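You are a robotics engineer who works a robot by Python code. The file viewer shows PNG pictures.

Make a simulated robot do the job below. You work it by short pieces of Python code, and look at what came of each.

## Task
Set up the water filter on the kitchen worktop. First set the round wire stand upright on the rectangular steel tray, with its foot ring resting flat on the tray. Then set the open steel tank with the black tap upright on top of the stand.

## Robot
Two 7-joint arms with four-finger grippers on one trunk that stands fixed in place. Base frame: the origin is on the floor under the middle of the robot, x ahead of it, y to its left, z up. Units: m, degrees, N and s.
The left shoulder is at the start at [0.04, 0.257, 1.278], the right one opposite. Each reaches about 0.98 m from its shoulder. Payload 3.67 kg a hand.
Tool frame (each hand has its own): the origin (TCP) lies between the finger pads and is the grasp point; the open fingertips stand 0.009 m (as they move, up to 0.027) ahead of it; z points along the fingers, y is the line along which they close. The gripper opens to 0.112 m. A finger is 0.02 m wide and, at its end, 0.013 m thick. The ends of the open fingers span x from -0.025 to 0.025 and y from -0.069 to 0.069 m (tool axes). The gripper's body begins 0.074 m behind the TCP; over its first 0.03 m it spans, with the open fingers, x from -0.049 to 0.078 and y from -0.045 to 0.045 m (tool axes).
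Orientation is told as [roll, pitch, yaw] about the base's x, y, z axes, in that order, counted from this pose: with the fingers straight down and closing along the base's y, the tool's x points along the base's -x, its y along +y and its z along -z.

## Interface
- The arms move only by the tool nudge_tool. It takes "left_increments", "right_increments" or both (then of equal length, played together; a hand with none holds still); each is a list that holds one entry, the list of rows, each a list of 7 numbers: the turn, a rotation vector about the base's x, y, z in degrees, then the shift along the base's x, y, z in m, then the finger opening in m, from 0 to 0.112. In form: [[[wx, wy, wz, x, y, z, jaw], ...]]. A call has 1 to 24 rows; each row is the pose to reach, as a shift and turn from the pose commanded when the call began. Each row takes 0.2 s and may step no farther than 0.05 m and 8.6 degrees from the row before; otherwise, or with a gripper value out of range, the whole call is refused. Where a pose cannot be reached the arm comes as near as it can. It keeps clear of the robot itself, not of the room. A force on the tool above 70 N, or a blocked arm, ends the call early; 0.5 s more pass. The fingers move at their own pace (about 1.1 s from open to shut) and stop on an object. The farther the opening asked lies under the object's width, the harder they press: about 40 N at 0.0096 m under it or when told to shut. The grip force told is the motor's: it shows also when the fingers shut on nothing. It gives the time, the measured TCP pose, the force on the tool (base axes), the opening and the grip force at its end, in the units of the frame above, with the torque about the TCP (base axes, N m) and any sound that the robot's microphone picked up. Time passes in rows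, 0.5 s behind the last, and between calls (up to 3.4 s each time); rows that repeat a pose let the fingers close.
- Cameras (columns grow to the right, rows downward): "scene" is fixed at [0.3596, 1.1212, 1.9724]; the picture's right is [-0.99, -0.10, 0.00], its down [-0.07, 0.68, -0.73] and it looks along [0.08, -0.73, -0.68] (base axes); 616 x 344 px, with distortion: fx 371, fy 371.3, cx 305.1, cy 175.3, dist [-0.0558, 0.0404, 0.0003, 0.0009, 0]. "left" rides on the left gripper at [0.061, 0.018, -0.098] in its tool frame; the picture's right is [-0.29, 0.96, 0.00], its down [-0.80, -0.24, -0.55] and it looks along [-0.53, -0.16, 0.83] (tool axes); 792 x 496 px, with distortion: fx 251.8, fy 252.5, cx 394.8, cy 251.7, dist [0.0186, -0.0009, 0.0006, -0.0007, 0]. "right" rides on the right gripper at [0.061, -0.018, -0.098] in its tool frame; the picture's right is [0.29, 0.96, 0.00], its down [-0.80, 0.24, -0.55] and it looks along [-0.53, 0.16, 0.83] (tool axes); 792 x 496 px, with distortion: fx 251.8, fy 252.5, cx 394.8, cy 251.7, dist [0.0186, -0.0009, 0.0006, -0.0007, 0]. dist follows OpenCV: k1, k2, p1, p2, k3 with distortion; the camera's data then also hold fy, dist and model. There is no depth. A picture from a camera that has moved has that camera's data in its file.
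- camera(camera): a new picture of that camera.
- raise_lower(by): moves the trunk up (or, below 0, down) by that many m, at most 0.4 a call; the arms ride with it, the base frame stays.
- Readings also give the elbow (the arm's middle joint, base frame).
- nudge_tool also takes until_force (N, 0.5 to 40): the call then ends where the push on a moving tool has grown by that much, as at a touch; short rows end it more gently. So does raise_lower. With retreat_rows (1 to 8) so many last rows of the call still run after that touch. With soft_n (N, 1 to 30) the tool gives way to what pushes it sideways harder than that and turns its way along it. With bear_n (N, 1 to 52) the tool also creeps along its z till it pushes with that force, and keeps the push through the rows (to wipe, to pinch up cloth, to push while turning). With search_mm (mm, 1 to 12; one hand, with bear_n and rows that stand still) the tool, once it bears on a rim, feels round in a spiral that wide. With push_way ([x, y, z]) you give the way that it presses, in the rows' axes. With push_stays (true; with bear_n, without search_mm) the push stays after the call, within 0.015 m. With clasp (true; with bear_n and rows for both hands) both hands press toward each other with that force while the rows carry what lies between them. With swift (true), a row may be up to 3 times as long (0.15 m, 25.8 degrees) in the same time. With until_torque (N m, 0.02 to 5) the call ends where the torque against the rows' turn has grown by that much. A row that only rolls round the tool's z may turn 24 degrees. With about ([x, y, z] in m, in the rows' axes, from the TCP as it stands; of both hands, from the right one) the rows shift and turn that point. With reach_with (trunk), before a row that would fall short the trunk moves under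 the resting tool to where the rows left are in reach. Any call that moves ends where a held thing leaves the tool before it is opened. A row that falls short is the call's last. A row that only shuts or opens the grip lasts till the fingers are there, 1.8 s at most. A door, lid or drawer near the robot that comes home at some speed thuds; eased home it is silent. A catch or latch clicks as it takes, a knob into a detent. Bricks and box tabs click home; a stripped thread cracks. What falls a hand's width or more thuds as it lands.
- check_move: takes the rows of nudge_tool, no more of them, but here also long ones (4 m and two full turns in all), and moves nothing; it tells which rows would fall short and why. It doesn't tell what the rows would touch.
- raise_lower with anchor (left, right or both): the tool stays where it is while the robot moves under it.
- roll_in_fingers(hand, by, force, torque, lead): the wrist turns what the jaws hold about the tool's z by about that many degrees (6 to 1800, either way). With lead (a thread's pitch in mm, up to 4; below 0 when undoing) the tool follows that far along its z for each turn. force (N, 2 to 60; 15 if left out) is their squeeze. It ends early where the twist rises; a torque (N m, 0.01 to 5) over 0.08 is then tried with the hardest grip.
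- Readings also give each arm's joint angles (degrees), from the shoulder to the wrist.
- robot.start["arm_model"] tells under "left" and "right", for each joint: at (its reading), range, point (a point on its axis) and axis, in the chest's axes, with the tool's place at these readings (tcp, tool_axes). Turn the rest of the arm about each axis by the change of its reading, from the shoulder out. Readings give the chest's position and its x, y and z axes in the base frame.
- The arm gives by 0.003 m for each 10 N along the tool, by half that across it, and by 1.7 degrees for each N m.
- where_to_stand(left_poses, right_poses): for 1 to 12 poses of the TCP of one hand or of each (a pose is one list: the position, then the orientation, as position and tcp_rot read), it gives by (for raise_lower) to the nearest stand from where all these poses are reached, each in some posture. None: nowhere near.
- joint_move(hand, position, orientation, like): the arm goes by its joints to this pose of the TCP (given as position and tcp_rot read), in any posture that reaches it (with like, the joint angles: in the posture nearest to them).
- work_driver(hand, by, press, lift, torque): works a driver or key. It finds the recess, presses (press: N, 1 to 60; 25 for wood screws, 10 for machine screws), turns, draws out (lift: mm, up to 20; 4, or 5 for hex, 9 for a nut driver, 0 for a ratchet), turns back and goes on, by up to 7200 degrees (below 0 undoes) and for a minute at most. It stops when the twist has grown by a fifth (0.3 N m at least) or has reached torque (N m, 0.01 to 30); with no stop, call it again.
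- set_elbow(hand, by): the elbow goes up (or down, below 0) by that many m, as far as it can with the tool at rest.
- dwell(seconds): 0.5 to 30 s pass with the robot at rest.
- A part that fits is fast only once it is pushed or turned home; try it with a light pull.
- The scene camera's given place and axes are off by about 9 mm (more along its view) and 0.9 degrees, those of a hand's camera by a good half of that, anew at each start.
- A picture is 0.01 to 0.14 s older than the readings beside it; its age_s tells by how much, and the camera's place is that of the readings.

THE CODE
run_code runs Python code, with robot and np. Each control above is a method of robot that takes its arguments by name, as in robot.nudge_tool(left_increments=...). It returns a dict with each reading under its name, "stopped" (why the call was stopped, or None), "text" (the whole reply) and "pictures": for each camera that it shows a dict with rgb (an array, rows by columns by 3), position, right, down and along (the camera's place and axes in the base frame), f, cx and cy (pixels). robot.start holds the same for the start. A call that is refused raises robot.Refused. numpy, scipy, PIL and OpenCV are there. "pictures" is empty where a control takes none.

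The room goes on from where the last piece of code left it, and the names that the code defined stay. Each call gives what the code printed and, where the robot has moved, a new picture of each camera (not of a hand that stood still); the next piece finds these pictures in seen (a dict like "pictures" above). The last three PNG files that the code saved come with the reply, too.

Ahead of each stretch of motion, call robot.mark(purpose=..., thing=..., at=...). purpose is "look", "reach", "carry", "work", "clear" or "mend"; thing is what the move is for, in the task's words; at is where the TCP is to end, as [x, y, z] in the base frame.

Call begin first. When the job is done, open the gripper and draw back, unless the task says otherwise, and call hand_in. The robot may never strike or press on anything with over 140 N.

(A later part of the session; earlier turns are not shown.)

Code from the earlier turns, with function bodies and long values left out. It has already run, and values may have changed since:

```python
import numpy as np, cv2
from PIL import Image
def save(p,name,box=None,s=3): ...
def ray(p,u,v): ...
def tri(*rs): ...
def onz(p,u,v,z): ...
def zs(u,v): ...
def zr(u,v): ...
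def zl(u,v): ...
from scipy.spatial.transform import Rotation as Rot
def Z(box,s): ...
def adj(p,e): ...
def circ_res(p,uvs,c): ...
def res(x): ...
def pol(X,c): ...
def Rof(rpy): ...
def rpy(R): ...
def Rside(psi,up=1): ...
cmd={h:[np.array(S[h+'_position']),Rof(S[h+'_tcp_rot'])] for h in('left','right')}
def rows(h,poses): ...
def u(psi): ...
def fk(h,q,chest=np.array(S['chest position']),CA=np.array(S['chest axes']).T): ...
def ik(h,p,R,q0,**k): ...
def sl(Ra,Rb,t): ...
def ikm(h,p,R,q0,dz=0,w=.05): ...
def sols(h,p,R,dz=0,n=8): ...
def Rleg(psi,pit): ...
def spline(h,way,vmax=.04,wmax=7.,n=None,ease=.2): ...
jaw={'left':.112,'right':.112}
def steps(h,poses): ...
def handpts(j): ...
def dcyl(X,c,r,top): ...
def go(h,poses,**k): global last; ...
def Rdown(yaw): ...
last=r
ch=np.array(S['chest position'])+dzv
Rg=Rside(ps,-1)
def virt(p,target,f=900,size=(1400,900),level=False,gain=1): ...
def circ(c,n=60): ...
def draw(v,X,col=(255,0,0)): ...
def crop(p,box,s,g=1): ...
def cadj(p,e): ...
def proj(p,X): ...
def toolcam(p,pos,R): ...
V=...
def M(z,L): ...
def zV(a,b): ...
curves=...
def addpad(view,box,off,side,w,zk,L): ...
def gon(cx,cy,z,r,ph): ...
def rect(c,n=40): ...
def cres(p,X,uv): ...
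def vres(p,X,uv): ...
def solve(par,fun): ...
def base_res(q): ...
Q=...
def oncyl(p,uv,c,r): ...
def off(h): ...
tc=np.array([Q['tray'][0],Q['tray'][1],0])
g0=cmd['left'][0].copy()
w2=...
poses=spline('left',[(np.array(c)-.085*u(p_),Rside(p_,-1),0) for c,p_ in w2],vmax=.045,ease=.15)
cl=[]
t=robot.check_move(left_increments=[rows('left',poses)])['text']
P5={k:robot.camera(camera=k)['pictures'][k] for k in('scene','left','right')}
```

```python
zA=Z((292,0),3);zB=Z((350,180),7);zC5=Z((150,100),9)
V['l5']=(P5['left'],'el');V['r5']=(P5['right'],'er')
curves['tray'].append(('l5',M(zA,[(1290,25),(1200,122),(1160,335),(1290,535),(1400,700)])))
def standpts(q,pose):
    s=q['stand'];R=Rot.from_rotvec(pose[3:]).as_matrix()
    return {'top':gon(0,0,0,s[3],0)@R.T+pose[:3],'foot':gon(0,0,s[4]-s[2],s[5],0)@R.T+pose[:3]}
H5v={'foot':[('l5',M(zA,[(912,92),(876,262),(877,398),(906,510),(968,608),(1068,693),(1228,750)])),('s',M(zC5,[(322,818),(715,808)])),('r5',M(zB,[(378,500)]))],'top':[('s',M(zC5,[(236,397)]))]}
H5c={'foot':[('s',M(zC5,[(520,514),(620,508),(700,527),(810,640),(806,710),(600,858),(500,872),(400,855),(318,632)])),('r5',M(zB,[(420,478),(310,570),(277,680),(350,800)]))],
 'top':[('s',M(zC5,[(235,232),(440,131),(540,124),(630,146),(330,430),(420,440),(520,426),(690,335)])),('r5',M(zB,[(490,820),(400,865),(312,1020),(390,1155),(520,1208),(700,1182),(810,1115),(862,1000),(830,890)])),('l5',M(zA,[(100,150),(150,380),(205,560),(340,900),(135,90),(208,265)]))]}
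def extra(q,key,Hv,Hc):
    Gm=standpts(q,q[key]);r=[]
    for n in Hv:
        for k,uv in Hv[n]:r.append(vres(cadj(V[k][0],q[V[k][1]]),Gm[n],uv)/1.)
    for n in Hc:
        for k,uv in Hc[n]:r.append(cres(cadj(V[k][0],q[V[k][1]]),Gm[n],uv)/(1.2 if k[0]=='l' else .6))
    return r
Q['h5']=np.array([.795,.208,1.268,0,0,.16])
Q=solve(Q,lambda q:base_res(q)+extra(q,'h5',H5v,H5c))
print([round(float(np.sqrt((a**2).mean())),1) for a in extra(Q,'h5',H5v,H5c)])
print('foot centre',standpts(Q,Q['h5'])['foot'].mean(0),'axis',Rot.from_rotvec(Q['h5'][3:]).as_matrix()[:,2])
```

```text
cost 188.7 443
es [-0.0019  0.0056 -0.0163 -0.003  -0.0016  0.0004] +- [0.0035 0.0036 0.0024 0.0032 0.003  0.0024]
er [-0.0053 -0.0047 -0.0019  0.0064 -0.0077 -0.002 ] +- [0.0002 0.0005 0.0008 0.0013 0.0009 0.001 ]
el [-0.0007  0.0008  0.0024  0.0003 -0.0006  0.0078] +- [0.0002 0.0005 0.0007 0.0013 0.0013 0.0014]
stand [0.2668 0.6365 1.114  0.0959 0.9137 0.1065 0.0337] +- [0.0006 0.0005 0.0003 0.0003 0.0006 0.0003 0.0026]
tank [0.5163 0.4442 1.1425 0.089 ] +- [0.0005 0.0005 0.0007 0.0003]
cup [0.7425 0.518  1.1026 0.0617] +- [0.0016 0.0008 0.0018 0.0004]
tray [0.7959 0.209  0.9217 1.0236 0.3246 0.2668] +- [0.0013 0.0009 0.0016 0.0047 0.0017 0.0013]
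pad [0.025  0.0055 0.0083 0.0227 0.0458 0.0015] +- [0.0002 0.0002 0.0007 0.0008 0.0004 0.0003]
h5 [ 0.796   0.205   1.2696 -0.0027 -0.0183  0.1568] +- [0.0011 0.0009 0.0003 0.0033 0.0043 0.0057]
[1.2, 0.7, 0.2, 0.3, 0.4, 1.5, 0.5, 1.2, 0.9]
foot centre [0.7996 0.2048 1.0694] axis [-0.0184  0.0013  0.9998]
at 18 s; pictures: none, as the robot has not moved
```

```python
Rp=Rot.from_rotvec([.0013,.0184,0]).as_matrix()@cmd['left'][1];p0=cmd['left'][0].copy()
poses=spline('left',[(p0+[0,.004,-.138],Rp,0)],vmax=.035,ease=.25);print(steps('left',poses))
r=go('left',poses)
if not r['stopped']:
    p1=cmd['left'][0].copy()
    r=go('left',[(p1+[0,0,-.003*k],Rp,0.) for k in range(1,9)],until_force=5)
```

```text
(6, np.float64(0.029401231975904486), np.float64(0.22507423353471398))
time_s: 19.2
left_position: [0.7079, 0.1956, 1.124]
left_tcp_rot: [-88.5, -0.3, 100.0]
left_force: [0.3, -0.9, -6.3]
left_ft_torque: [-0.11, 0.57, 0.0]
left_width: 0.0184
left_gripper_force: 39.9
left_joint angles: [7.4, 4.7, -16.8, 103.3, -50.3, -34.3, 142.7]
left_elbow: [0.1163, 0.2757, 1.0393]
right_position: [0.4304, 0.0118, 1.5799]
right_tcp_rot: [-0.1, 0.1, 0.0]
right_force: [-0.2, -0.4, -0.6]
right_ft_torque: [0.01, 0.02, 0.0]
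right_width: 0.1123
right_gripper_force: 0.1
right_joint angles: [132.3, 15.3, -81.9, 76.2, -51.6, 115.2, -107.2]
right_elbow: [0.2943, -0.3184, 1.6164]
left joints allow a turn about the tool's z of: [360.0, -40.0]
trunk travel left (down, up): [-0.499, 0.015]
chest position: [0.0058, 0.0001, 1.3772]
chest axes: [[1.0, 0.0, -0.0049], [0.0, 1.0, -0.0005], [0.0049, 0.0005, 1.0]]
time_s: 20.9
left_position: [0.71, 0.1958, 1.1143]
left_tcp_rot: [-88.5, -0.2, 100.0]
left_force: [-0.6, 1.0, -2.3]
left_ft_torque: [-0.15, 0.68, -0.03]
left_width: 0.0184
left_gripper_force: 39.8
left_joint angles: [7.2, 5.0, -17.0, 102.2, -52.0, -33.7, 144.9]
left_elbow: [0.1174, 0.2786, 1.0329]
right_position: [0.4307, 0.0119, 1.5796]
right_tcp_rot: [-0.2, 0.1, 0.0]
right_force: [-0.3, -0.5, -0.6]
right_ft_torque: [0.01, 0.03, 0.02]
right_width: 0.1123
right_gripper_force: 0.0
right_joint angles: [132.3, 15.3, -82.0, 76.1, -51.7, 115.2, -107.3]
right_elbow: [0.2951, -0.3192, 1.618]
left joints allow a turn about the tool's z of: [360.0, -40.0]
trunk travel left (down, up): [-0.499, 0.015]
chest position: [0.0056, 0.001, 1.3775]
chest axes: [[1.0, 0.0, -0.0046], [0.0, 1.0, -0.0006], [0.0046, 0.0006, 1.0]]
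stopped in row 6 (left hand): the force on the tool changed by as much as was asked; the commanded pose now lies on the row's line, as far along as the tool got
at 21 s; pictures: scene, left
```

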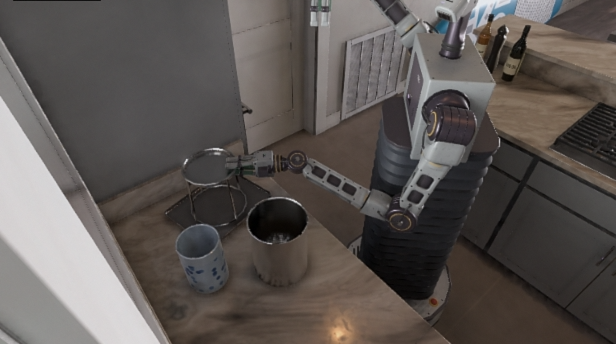

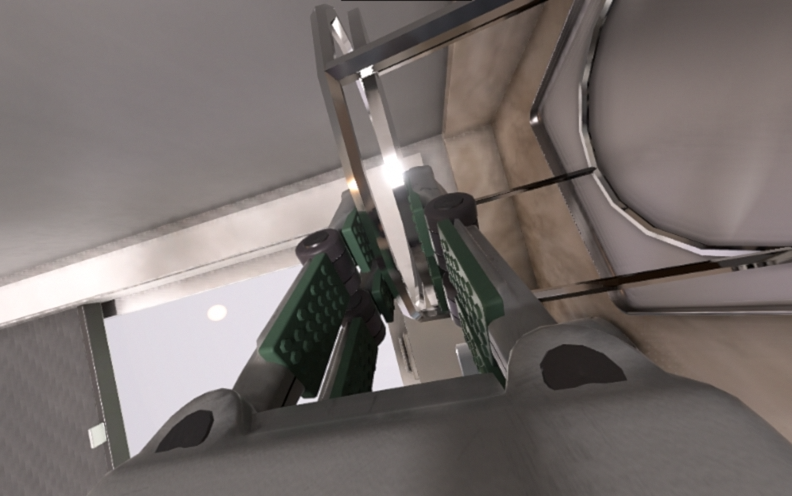

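```python
P6={k:robot.camera(camera=k)['pictures'][k] for k in('scene','left','right')};r6=last
Image.fromarray(np.hstack([crop(P6['right'],(350,180,500,320),6,1.1),crop(P6['scene'],(150,120,290,260),6,1.6)])).save('a.png')
p0,Ra=cmd['left'];ct=Q['tank'][:3].copy();Rb=Rdown(100);gt=ct-.0875*u(10);gt[2]=1.118
wa=[(p0-.03*u(10),Ra,.05),(p0-.062*u(10)+[0,0,.004],Ra,.05),(p0-.085*u(10)+[0,.005,.05],sl(Ra,Rb,.12),.05),(np.array([.605,.205,1.22]),sl(Ra,Rb,.35),.05)]
wb=[(np.array([.52,.31,1.245]),sl(Ra,Rb,.72),.05),(gt+[.01,-.015,.105],sl(Ra,Rb,.97),.05),(gt+[0,0,.07],Rb,.05)]
Rc=Rdown(84);gp=np.array([.796,.209,1.315])-.0875*u(-6)
wc=[(gt,Rb,.05),(gt+[0,0,.12],Rb,.05),(gt+[.04,-.03,.22],Rb,.05),(gp+[0,0,.04],Rc,.05),(gp,Rc,.05),(gp+[0,0,.09],Rc,.05),(gp+[-.1,.05,.11],Rc,.05)]
print(robot.check_move(left_increments=[rows('left',wa+wb+wc)])['text'])
q=np.array(last['left_joint angles'])
for p,R,j in spline('left',wa+wb,n=24)+wc:
    X=handpts(j)@R.T+p;q,e=ik('left',p,R,q,chest=ch);P=fk('left',q,chest=ch)[2];F=np.linspace(P[3],P[5],20)
    print(p.round(3),dcyl(X,ct,.09,1.145),dcyl(X,tc,.1,1.123),dcyl(F,ct,.09,1.145),q.round(0),round(e,1),P[3].round(2))
```

```text
every row is in reach
[0.703 0.195 1.114] 0.133 0.0 0.195 [  6.   3. -16. 102. -52. -33. 144.] 0.0 [0.11 0.27 1.03]
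[0.691 0.192 1.114] 0.134 0.0 0.201 [  4.   2. -15. 104. -53. -32. 142.] 0.0 [0.1  0.26 1.03]
[0.673 0.189 1.115] 0.136 0.0 0.209 [  1.   1. -15. 107. -54. -31. 141.] 0.0 [0.08 0.25 1.03]
[0.651 0.185 1.118] 0.134 0.022 0.219 [ -2.  -1. -15. 111. -54. -31. 139.] 0.0 [0.06 0.24 1.03]
[0.635 0.185 1.14 ] 0.13 0.041 0.224 [ -2.   1. -16. 117. -43. -40. 129.] 0.0 [0.06 0.25 1.03]
[0.627 0.186 1.162] 0.129 0.051 0.23 [ -0.   1. -16. 121. -35. -50. 120.] 0.0 [0.07 0.25 1.03]
[0.621 0.187 1.178] 0.128 0.061 0.238 [  2.  -1. -16. 124. -29. -59. 114.] 0.0 [0.09 0.24 1.03]
[0.617 0.191 1.194] 0.128 0.073 0.244 [  6.  -3. -15. 126. -26. -68. 108.] 0.0 [0.11 0.23 1.03]
[0.612 0.198 1.21 ] 0.13 0.086 0.247 [ 10.  -5. -13. 127. -23. -77. 104.] 0.0 [0.13 0.22 1.04]
[0.605 0.205 1.22 ] 0.133 0.1 0.249 [ 13.  -7. -11. 128. -21. -86. 100.] 0.0 [0.15 0.21 1.05]
[0.594 0.217 1.227] 0.13 0.115 0.247 [ 16.  -8.  -8. 128. -19. -94.  97.] 0.0 [0.17 0.2  1.05]
[0.581 0.232 1.233] 0.113 0.133 0.243 [  20.   -9.   -5.  129.  -18. -102.   94.] 0.0 [0.19 0.2  1.06]
[0.566 0.251 1.238] 0.096 0.145 0.237 [  23.   -9.   -2.  129.  -17. -110.   90.] 0.0 [0.2  0.2  1.07]
[0.551 0.27  1.242] 0.081 0.155 0.246 [  26.  -17.    4.  129.  -24. -115.   80.] 0.0 [0.22 0.16 1.09]
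[0.536 0.29  1.244] 0.07 0.167 0.255 [  28.  -23.   10.  130.  -31. -115.   71.] 10.7 [0.22 0.12 1.11]
[0.521 0.309 1.245] 0.065 0.179 0.251 [  28.  -23.   11.  131.  -34. -115.   68.] 27.1 [0.22 0.13 1.1 ]
[0.505 0.329 1.244] 0.062 0.195 0.247 [  28.  -23.   13.  132.  -36. -115.   64.] 42.5 [0.22 0.13 1.1 ]
[0.487 0.353 1.241] 0.061 0.215 0.24 [  28.  -23.   16.  132.  -40. -115.   59.] 56.1 [0.22 0.13 1.1 ]
[0.468 0.376 1.237] 0.059 0.237 0.232 [  29.  -23.   20.  132.  -44. -115.   53.] 66.4 [0.23 0.13 1.11]
[0.451 0.399 1.23 ] 0.058 0.258 0.222 [  31.  -23.   24.  130.  -50. -115.   46.] 72.3 [0.24 0.13 1.11]
[0.439 0.416 1.221] 0.051 0.275 0.21 [  35.  -23.   29.  128.  -55. -115.   40.] 73.1 [0.25 0.13 1.12]
[0.434 0.424 1.206] 0.035 0.279 0.2 [  35.  -23.   31.  127.  -55. -115.   38.] 69.6 [0.25 0.14 1.12]
[0.431 0.427 1.194] 0.023 0.279 0.193 [  35.  -23.   33.  126.  -55. -115.   38.] 66.7 [0.25 0.14 1.12]
[0.43  0.429 1.188] 0.016 0.277 0.189 [  35.  -23.   33.  126.  -55. -115.   38.] 65.1 [0.25 0.14 1.12]
[0.43  0.429 1.118] 0.0 0.25 0.152 [  27.  -23.   35.  125.  -44. -115.   43.] 43.3 [0.21 0.14 1.1 ]
[0.43  0.429 1.238] 0.066 0.293 0.21 [  45.  -23.   36.  122.  -66. -115.   30.] 76.6 [0.29 0.14 1.16]
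[0.47  0.399 1.338] 0.166 0.297 0.256 [  59.  -23.   32.  113.  -76. -115.   31.] 98.0 [0.34 0.14 1.23]
[0.709 0.218 1.355] 0.244 0.205 0.38 [  99.  -23.   71.   40.  -79. -115.   67.] 19.3 [0.37 0.15 1.44]
[0.709 0.218 1.315] 0.215 0.165 0.351 [  92.  -23.   63.   43.  -71. -115.   67.] 23.6 [0.37 0.15 1.41]
[0.709 0.218 1.405] 0.283 0.255 0.412 [ 106.  -23.   79.   39.  -86. -115.   68.] 10.5 [0.36 0.15 1.48]
[0.609 0.268 1.425] 0.262 0.28 0.513 [ 148.  -23.  147.   75. -145.  -88.   61.] 5.1 [0.24 0.14 1.64]
at 21 s; pictures: scene, a.png
```

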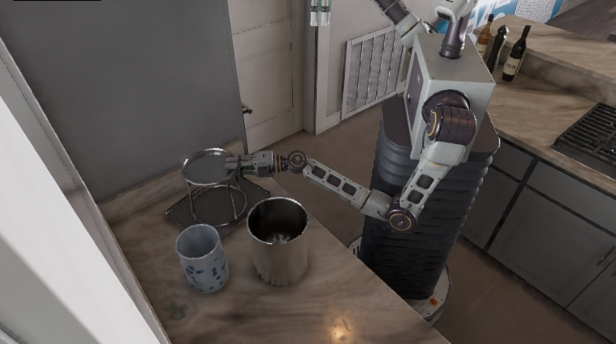

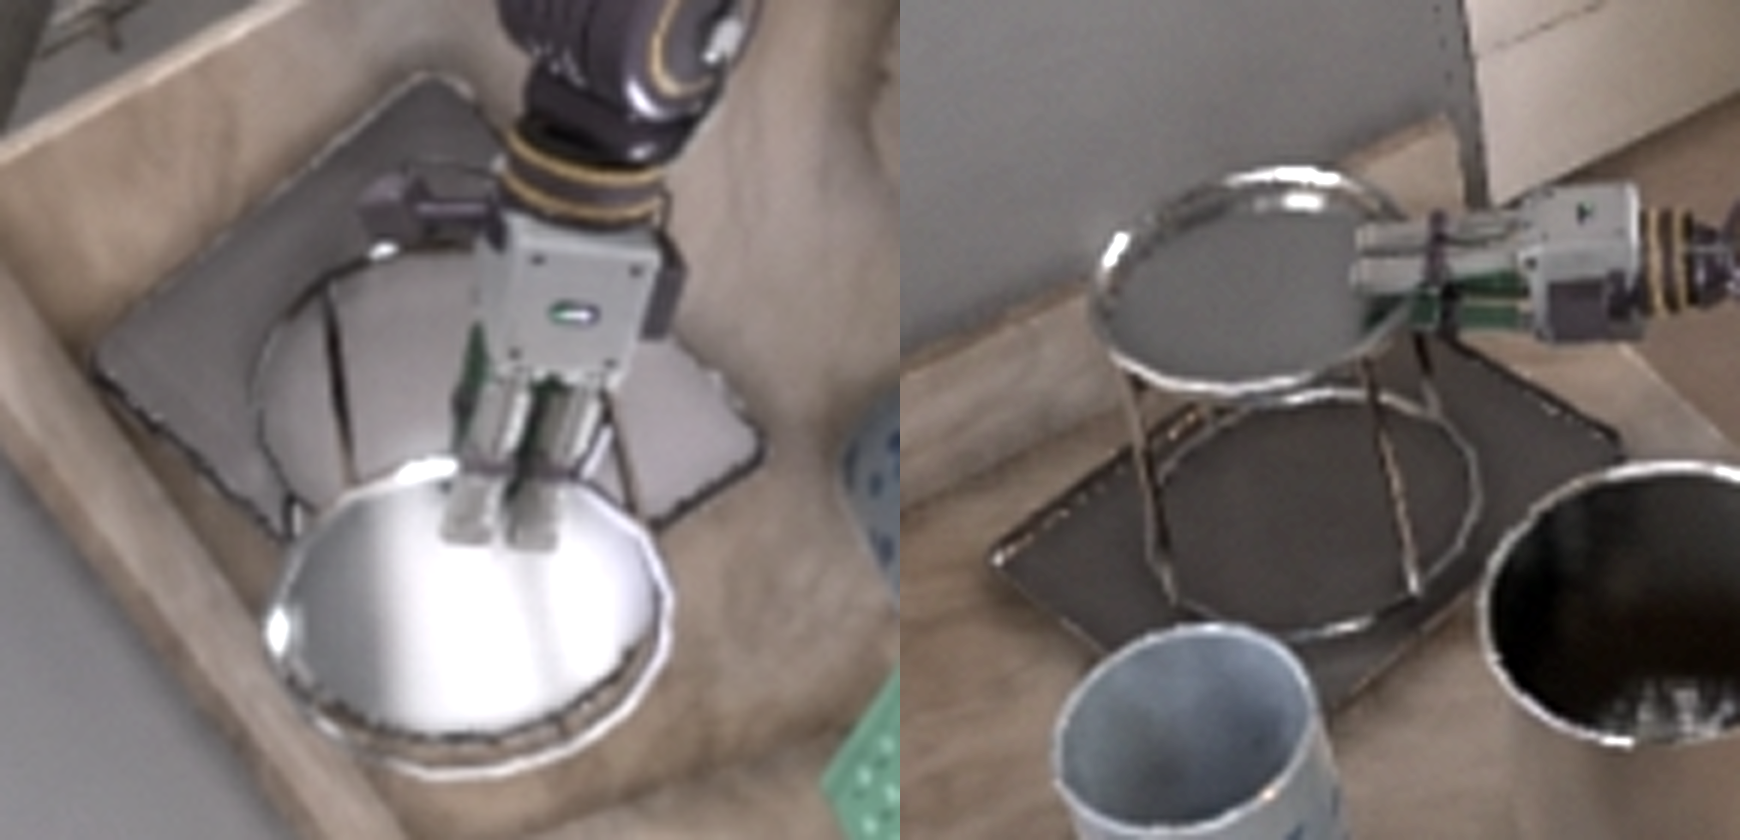

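```python
robot.mark(purpose='clear',thing='round wire stand',at=[.612,.205,1.21])
jaw['left']=.055
wa=[(p0-.03*u(10),Ra,.055),(p0-.06*u(10)+[0,0,.004],Ra,.055),(p0-.085*u(10)+[0,.008,.045],sl(Ra,Rb,.08),.055),(np.array([.612,.205,1.21]),sl(Ra,Rb,.22),.055)]
poses=[(p0,Ra,.055)]+spline('left',wa,vmax=.03);print(steps('left',poses))
r=go('left',poses)
```

```text
(8, np.float64(0.028472216803113785), np.float64(6.121610338463898))
time_s: 24.6
left_position: [0.6114, 0.2047, 1.2097]
left_tcp_rot: [-69.5, -0.2, 100.1]
left_force: [0.6, 0.0, 0.2]
left_ft_torque: [0.0, -0.02, -0.04]
left_width: 0.0552
left_gripper_force: 0.0
left_joint angles: [7.9, 7.7, -17.1, 129.1, -21.7, -71.9, 116.1]
left_elbow: [0.1183, 0.2954, 1.0374]
right_position: [0.43, 0.0115, 1.58]
right_tcp_rot: [-0.1, 0.1, 0.0]
right_force: [-0.1, -0.3, 0.5]
right_ft_torque: [-0.01, 0.0, 0.01]
right_width: 0.1123
right_gripper_force: 0.0
right_joint angles: [132.2, 15.3, -82.0, 76.1, -51.7, 115.2, -107.4]
right_elbow: [0.2951, -0.3192, 1.618]
left joints allow a turn about the tool's z of: [360.0, -40.0]
trunk travel left (down, up): [-0.499, 0.015]
chest position: [0.0055, -0.0, 1.3777]
chest axes: [[1.0, 0.0, -0.0039], [0.0, 1.0, -0.0004], [0.0039, 0.0004, 1.0]]
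at 25 s; pictures: scene, left
```

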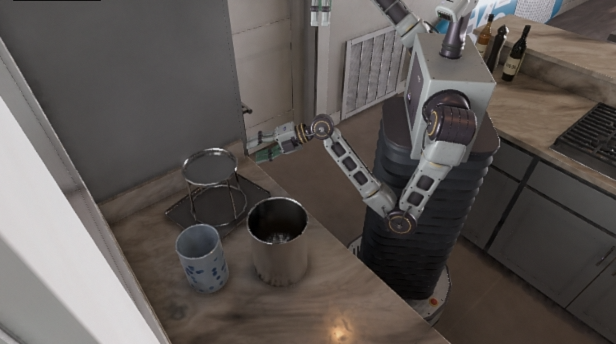

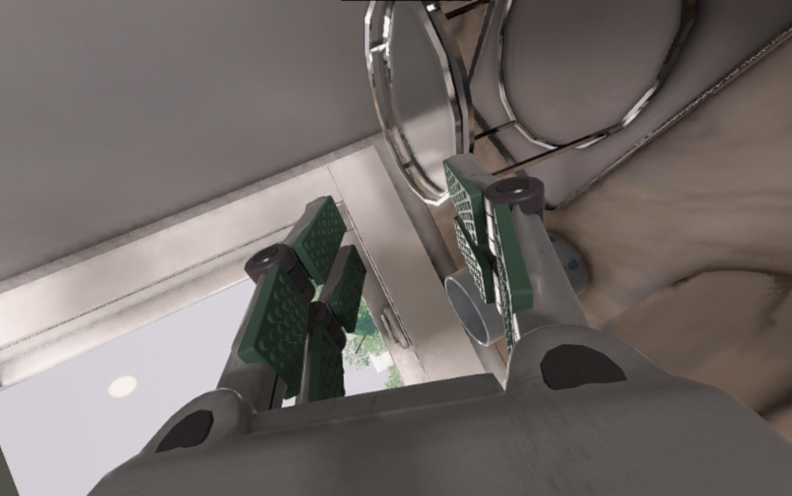

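```python
P7={k:robot.camera(camera=k)['pictures'][k] for k in('scene','left','right')};r7=last
Image.fromarray(crop(P7['left'],(350,0,720,220),5,1.4)).save('a.png')
Image.fromarray(np.hstack([crop(P7['right'],(385,215,475,320),10,1.1),crop(P7['scene'],(170,135,260,240),10,1.6)])).save('b.png')
p0,Ra=cmd['left']
for nm,wb in (('A',[(np.array([.575,.32,1.245]),Rot.from_euler('z',-10,degrees=True).as_matrix()@sl(Ra,Rb,.15),.05),(np.array([.51,.42,1.245]),Rot.from_euler('z',-12,degrees=True).as_matrix()@sl(Ra,Rb,.5),.05),(gt+[.012,.003,.105],sl(Ra,Rb,.95),.05),(gt+[0,0,.075],Rb,.05)]),):
    poses=spline('left',wb);print(steps('left',poses))
    print(robot.check_move(left_increments=[rows('left',(poses+wc)[:24])])['text'])
    q=np.array(last['left_joint angles'])
    for p,R,j in poses+wc:
        X=handpts(j)@R.T+p;q,e=ik('left',p,R,q,chest=ch);P=fk('left',q,chest=ch)[2];F=np.linspace(P[3],P[5],20)
        print(p.round(3),dcyl(X,ct,.09,1.145),dcyl(X,tc,.1,1.123),dcyl(F,ct,.09,1.145),q.round(0),round(e,1),P[3].round(2))
```

```text
(16, np.float64(0.03761662635046573), np.float64(6.5835314764316175))
every row is in reach
[0.61  0.214 1.214] 0.112 0.083 0.223 [  8.   7. -15. 129. -18. -73. 113.] 0.0 [0.12 0.29 1.04]
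[0.606 0.232 1.221] 0.1 0.092 0.215 [  9.   8. -11. 131. -13. -74. 109.] 0.0 [0.12 0.3  1.04]
[0.598 0.26  1.232] 0.089 0.108 0.204 [  9.  10.  -6. 133.  -4. -77. 104.] 0.0 [0.13 0.31 1.04]
[0.586 0.294 1.242] 0.073 0.133 0.194 [ 10.  12.   2. 134.   7. -82.  98.] 0.0 [0.13 0.33 1.04]
[0.571 0.328 1.245] 0.054 0.16 0.189 [ 11.  14.   9. 135.  16. -89.  93.] 0.0 [0.14 0.35 1.05]
[0.554 0.362 1.245] 0.052 0.191 0.187 [ 13.  16.  15. 134.  24. -96.  90.] 0.0 [0.14 0.36 1.06]
[0.536 0.393 1.245] 0.052 0.21 0.187 [  15.   19.   19.  132.   29. -105.   88.] 0.0 [0.15 0.38 1.07]
[0.519 0.414 1.245] 0.054 0.228 0.187 [  18.   22.   21.  130.   31. -113.   87.] 0.0 [0.17 0.4  1.08]
[0.505 0.421 1.245] 0.056 0.238 0.201 [  17.   33.   18.  128.   41. -115.   97.] 0.0 [0.15 0.46 1.11]
[0.493 0.425 1.244] 0.057 0.246 0.221 [  16.   44.   15.  126.   51. -115.  107.] 0.0 [0.14 0.51 1.15]
[0.481 0.428 1.242] 0.057 0.254 0.238 [  16.   53.   12.  125.   60. -115.  115.] 0.0 [0.13 0.54 1.19]
[0.469 0.43  1.238] 0.057 0.263 0.251 [  16.   59.    9.  123.   67. -115.  122.] 0.0 [0.12 0.56 1.22]
[0.455 0.431 1.231] 0.055 0.272 0.26 [  17.   65.    5.  121.   74. -115.  127.] 0.0 [0.11 0.58 1.25]
[0.44  0.432 1.221] 0.051 0.281 0.261 [  16.   68.    3.  121.   79. -115.  130.] 0.0 [0.11 0.58 1.26]
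[0.433 0.43  1.202] 0.031 0.282 0.249 [  12.   68.    4.  121.   79. -115.  130.] 0.0 [0.1  0.58 1.26]
[0.43  0.429 1.193] 0.021 0.28 0.243 [  11.   68.    5.  121.   78. -114.  130.] 0.0 [0.1  0.58 1.26]
[0.43  0.429 1.118] 0.0 0.25 0.185 [   0.   65.    5.  121.   71. -107.  127.] 0.0 [0.07 0.58 1.23]
[0.43  0.429 1.238] 0.066 0.293 0.281 [  20.   73.   -0.  120.   85. -115.  132.] 0.0 [0.1  0.59 1.29]
[0.47  0.399 1.338] 0.166 0.297 0.345 [  86.   74.  -60.  110.   98. -115.  137.] 0.1 [0.16 0.59 1.39]
[0.709 0.218 1.355] 0.244 0.205 0.296 [  98.   24.  -71.   54.   82. -112.  113.] 0.0 [0.37 0.37 1.43]
[0.709 0.218 1.315] 0.215 0.165 0.27 [  93.   26.  -69.   58.   80. -110.  115.] 0.0 [0.37 0.38 1.41]
[0.709 0.218 1.405] 0.283 0.255 0.327 [ 102.   21.  -71.   47.   83. -115.  111.] 0.0 [0.37 0.35 1.46]
[0.609 0.268 1.425] 0.262 0.28 0.349 [ 108.   42.  -80.   77.   99. -115.  122.] 0.0 [0.31 0.47 1.47]
at 25 s; pictures: scene, a.png, b.png
```

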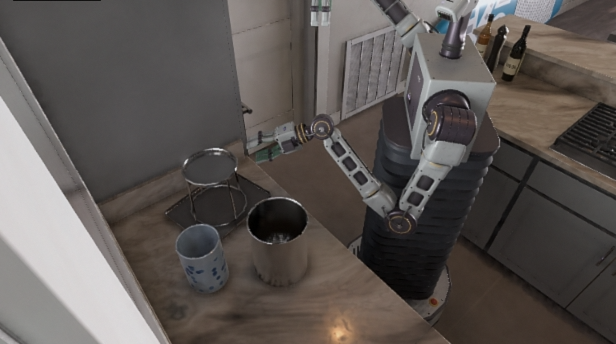

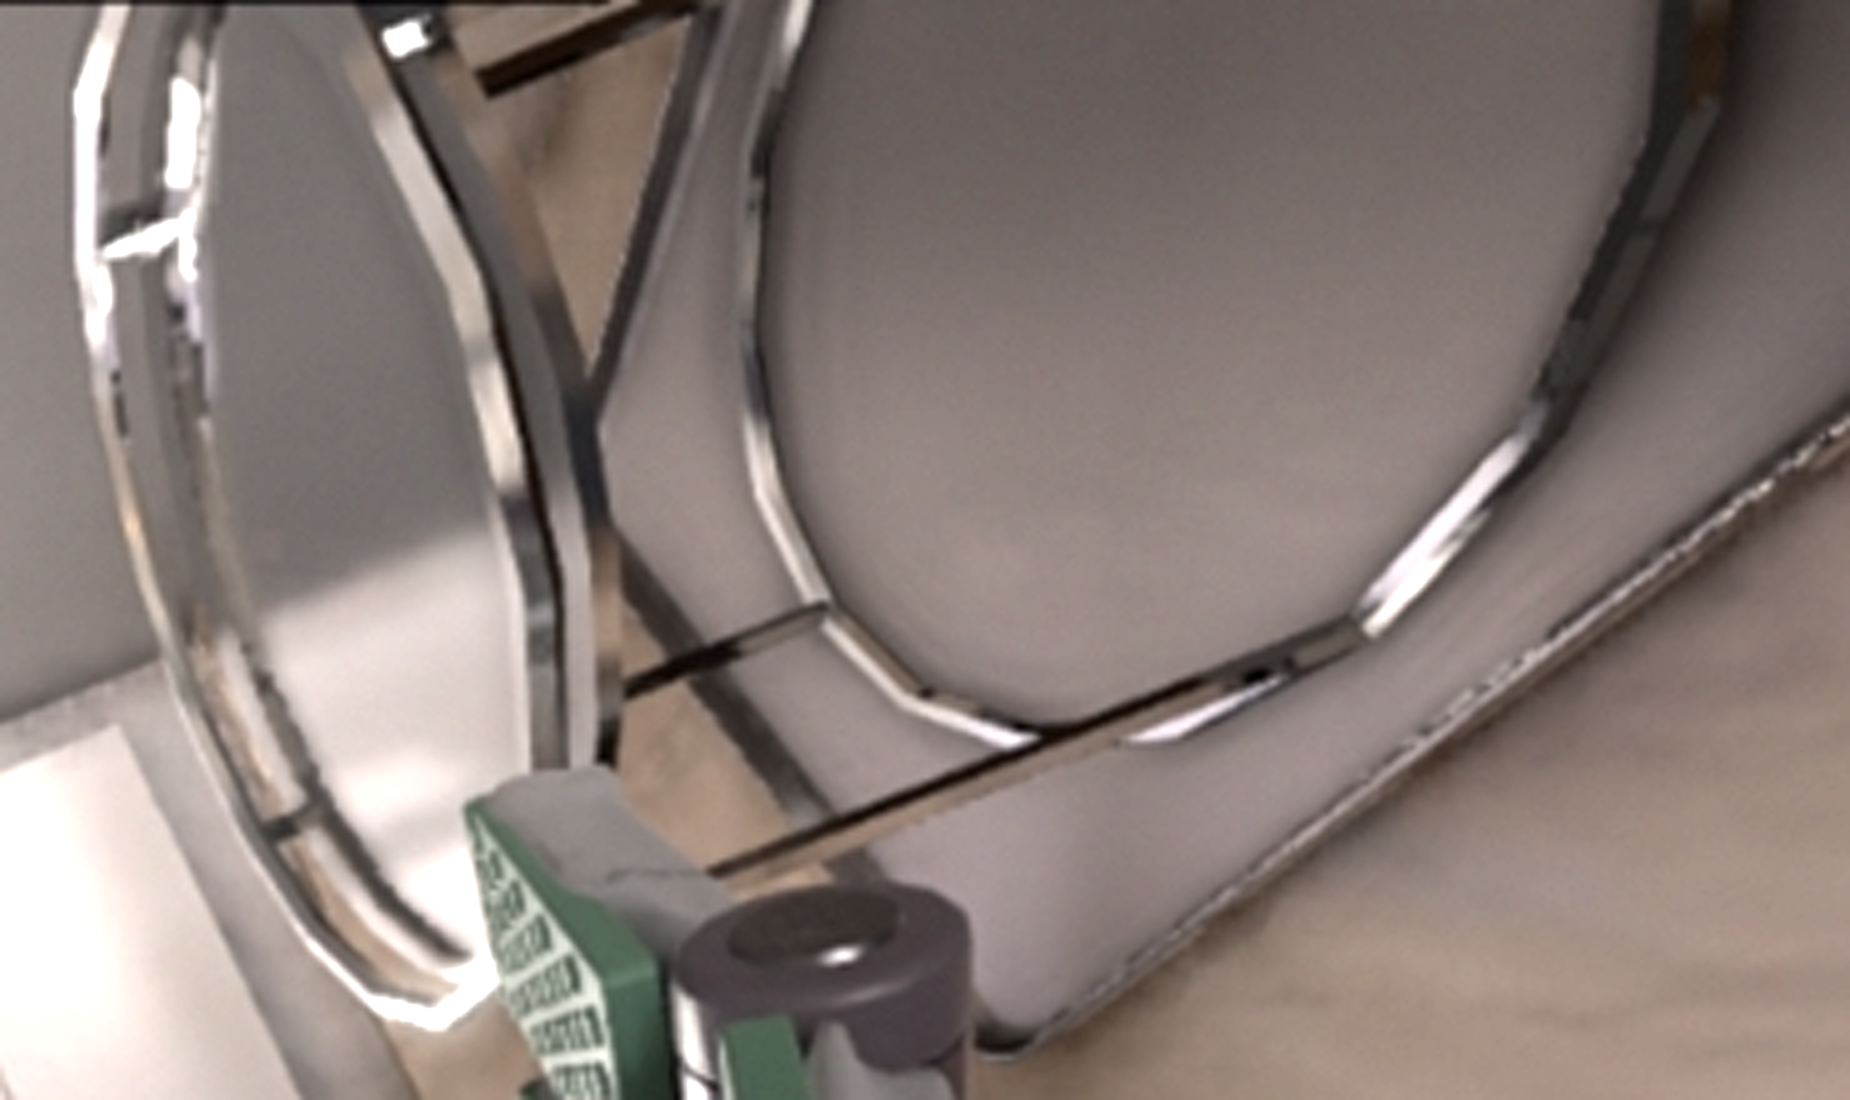

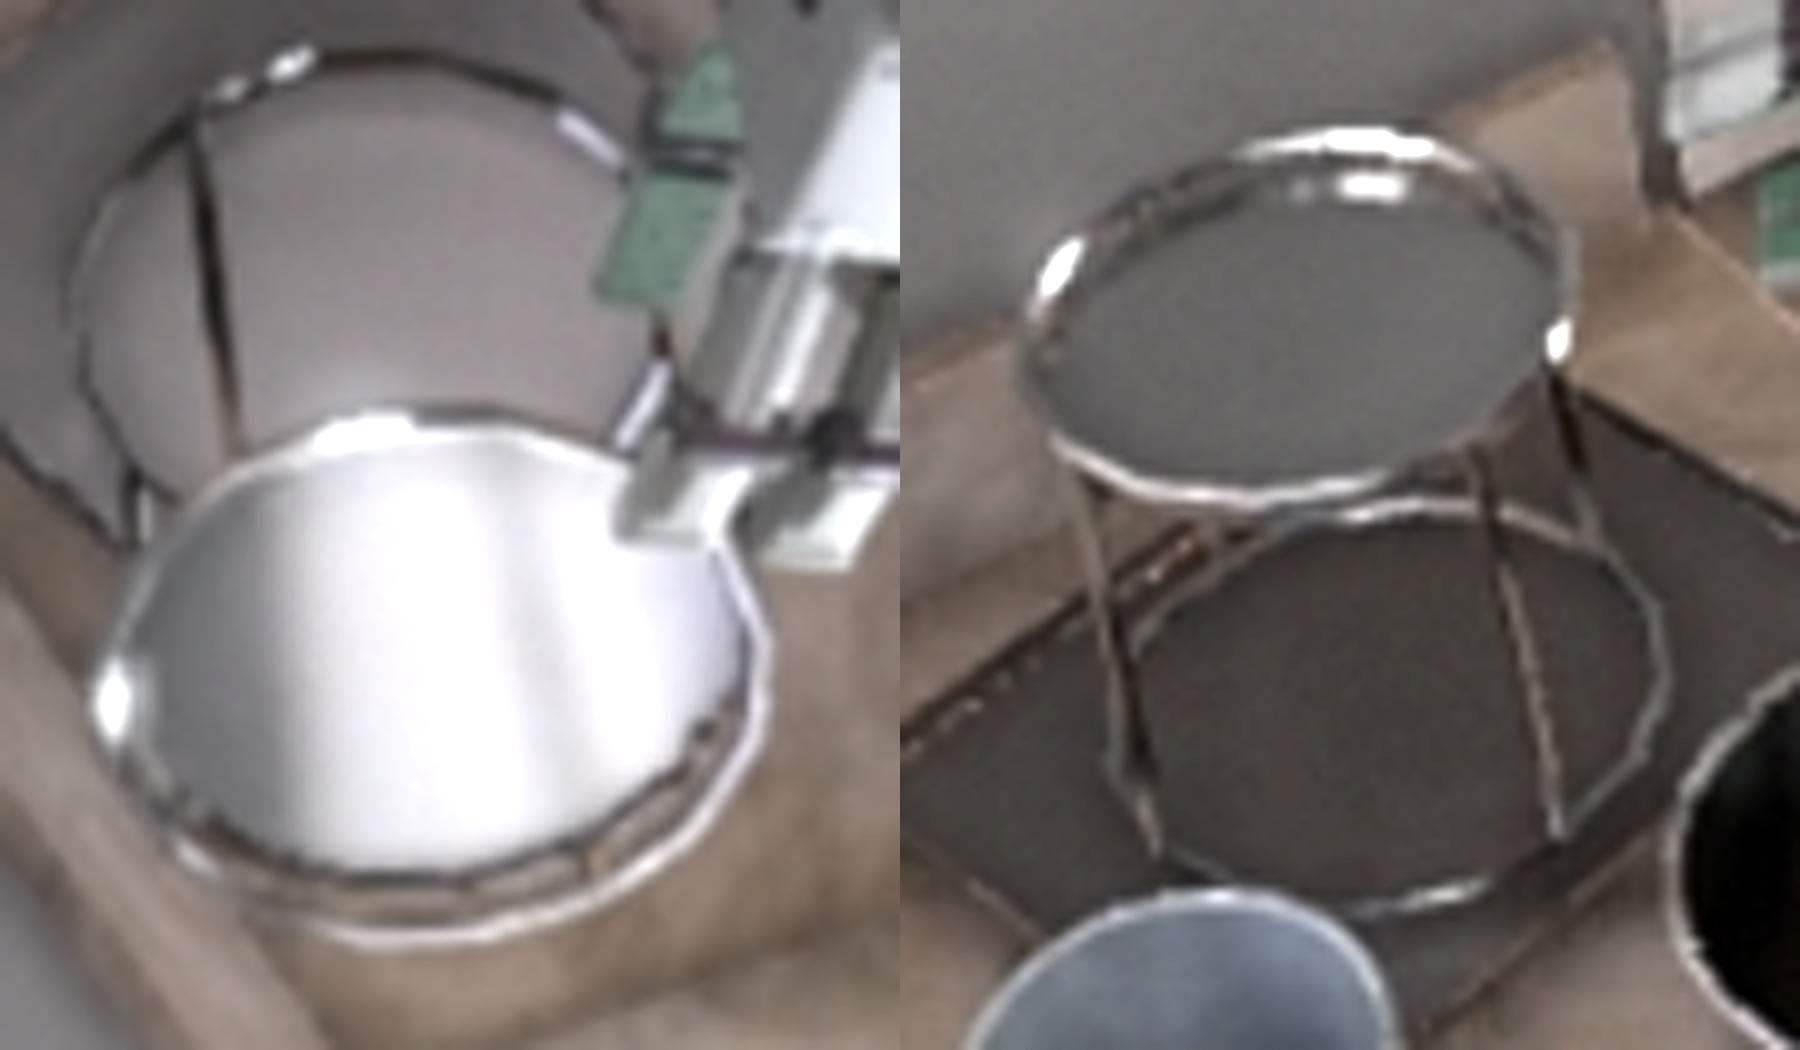

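```python
zA=Z((350,0),5);zB=Z((385,215),10);zS=Z((170-90,135),10)
V['l7']=(P7['left'],'el');V['r7']=(P7['right'],'er')
H7v={'foot':[('l7',M(zA,[(752,345),(765,490),(826,612),(912,698),(1368,622),(1545,420),(1685,120)])),('r7',M(zB,[(195,115)])),('s',M(zS,[(1560,835),(1158,852),(1595,550)]))],
     'top':[('l7',M(zA,[(88,95),(92,255),(470,290),(537,600),(435,1015)]))]}
H7c={'foot':[('r7',M(zB,[(290,65),(410,58),(590,138),(645,400),(85,270)])),('s',M(zS,[(1360,513),(1450,505),(1660,650),(1440,895),(1160,618)]))],
     'top':[('l7',M(zA,[(110,420),(160,620),(235,790),(320,945),(410,150),(545,720)])),('r7',M(zB,[(112,700),(190,860),(400,936),(520,925),(690,830),(757,700),(740,580),(560,452),(370,432),(230,480)])),('s',M(zS,[(1060,265),(1260,150),(1360,138),(1460,160),(1565,250),(1558,340),(1350,485),(1220,495),(1100,468)]))]}
curves['tray'].append(('l7',M(zA,[(1780,475),(1500,685),(1150,960),(665,110)])))
Q['h7']=np.array([.796,.209,1.118,0,0,.16])
allres=lambda q:base_res(q)+extra(q,'h5',H5v,H5c)+extra(q,'h7',H7v,H7c)
Q=solve(Q,allres)
print([round(float(np.sqrt((a**2).mean())),1) for a in extra(Q,'h7',H7v,H7c)])
robot.mark(purpose='reach',thing='open steel tank with the black tap',at=list(map(float,gt)))
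r=go('left',poses)
```

```text
cost 219.6 514
es [-0.0029  0.0066 -0.0155 -0.0022 -0.0002 -0.0006] +- [0.0033 0.0033 0.0023 0.0029 0.0028 0.0023]
er [-0.0053 -0.0048 -0.0016  0.0075 -0.0071 -0.0018] +- [0.0002 0.0004 0.0007 0.0011 0.0007 0.0009]
el [-0.0006  0.0006  0.0026  0.0017 -0.0017  0.0073] +- [0.0002 0.0004 0.0007 0.0012 0.0013 0.0013]
stand [0.2663 0.6362 1.1141 0.0957 0.9144 0.1063 0.0332] +- [0.0006 0.0005 0.0003 0.0003 0.0006 0.0003 0.0025]
tank [0.5157 0.444  1.1424 0.0889] +- [0.0005 0.0005 0.0007 0.0003]
cup [0.7414 0.5178 1.1023 0.0616] +- [0.0015 0.0008 0.0018 0.0004]
tray [0.7941 0.209  0.9232 1.0232 0.324  0.2691] +- [0.0011 0.0009 0.0013 0.0041 0.0017 0.0011]
pad [0.025  0.0055 0.0088 0.0233 0.0459 0.0016] +- [0.0002 0.0002 0.0006 0.0007 0.0004 0.0003]
h5 [ 0.7949  0.205   1.2695 -0.0035 -0.0211  0.1499] +- [0.0011 0.0008 0.0003 0.0032 0.0041 0.0056]
h7 [ 0.7935  0.2092  1.1179 -0.0041 -0.0006  0.1582] +- [0.0008 0.0006 0.0006 0.0027 0.0033 0.0038]
[1.0, 0.2, 0.6, 1.7, 0.8, 0.4, 0.9, 1.1, 0.4]
time_s: 28.3
left_position: [0.4307, 0.4288, 1.1928]
left_tcp_rot: [-0.3, 0.1, 100.1]
left_force: [0.1, 0.5, -0.8]
left_ft_torque: [0.04, 0.03, 0.0]
left_width: 0.0513
left_gripper_force: 0.1
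left_joint angles: [7.6, 72.7, 5.7, 122.2, 81.7, -109.9, 131.1]
left_elbow: [0.0856, 0.592, 1.2822]
right_position: [0.4296, 0.0126, 1.5797]
right_tcp_rot: [-0.2, 0.1, 0.0]
right_force: [0.1, 0.3, 0.6]
right_ft_torque: [-0.06, -0.01, -0.01]
right_width: 0.1123
right_gripper_force: 0.0
right_joint angles: [132.2, 15.5, -82.0, 76.2, -51.7, 115.2, -107.4]
right_elbow: [0.2944, -0.3201, 1.6149]
left joints allow a turn about the tool's z of: [300.0, -40.0]
trunk travel left (down, up): [-0.499, 0.015]
chest position: [0.0052, 0.0024, 1.3784]
chest axes: [[1.0, 0.0, -0.0038], [0.0, 1.0, -0.0019], [0.0038, 0.0019, 1.0]]
at 28 s; pictures: scene, left
```

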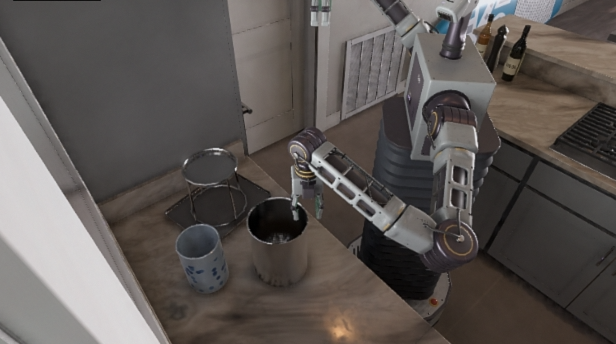

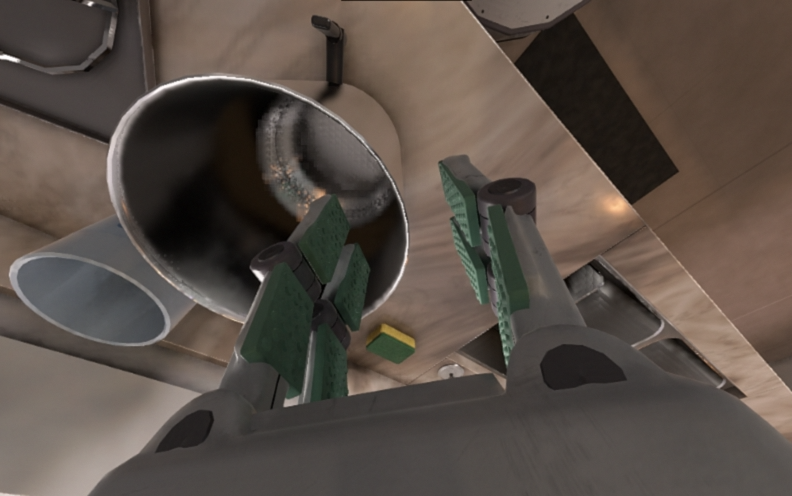

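```python
P8={k:robot.camera(camera=k)['pictures'][k] for k in('scene','left','right')};r8=last
def over(p,box,s,sets,g=1.3):
    im=crop(p,box,s,g)
    for X,col in sets:
        for a in proj(p,X):
            if np.abs(a).max()<3000:cv2.circle(im,(int(round((a[0]-box[0]+.5)*s-.5)),int(round((a[1]-box[1]+.5)*s-.5))),2,col,-1)
    return im
L8=cadj(P8['left'],Q['el']);T=Q['tank']
Image.fromarray(over(L8,(90,0,440,340),4,[(circ(T),(255,0,0)),(circ([T[0],T[1],.912,.087]),(0,255,255))])).save('a.png')
Image.fromarray(crop(P8['left'],(90,0,440,340),4,1.3)).save('b.png')
```

```text
at 28 s; pictures: a.png, b.png
```

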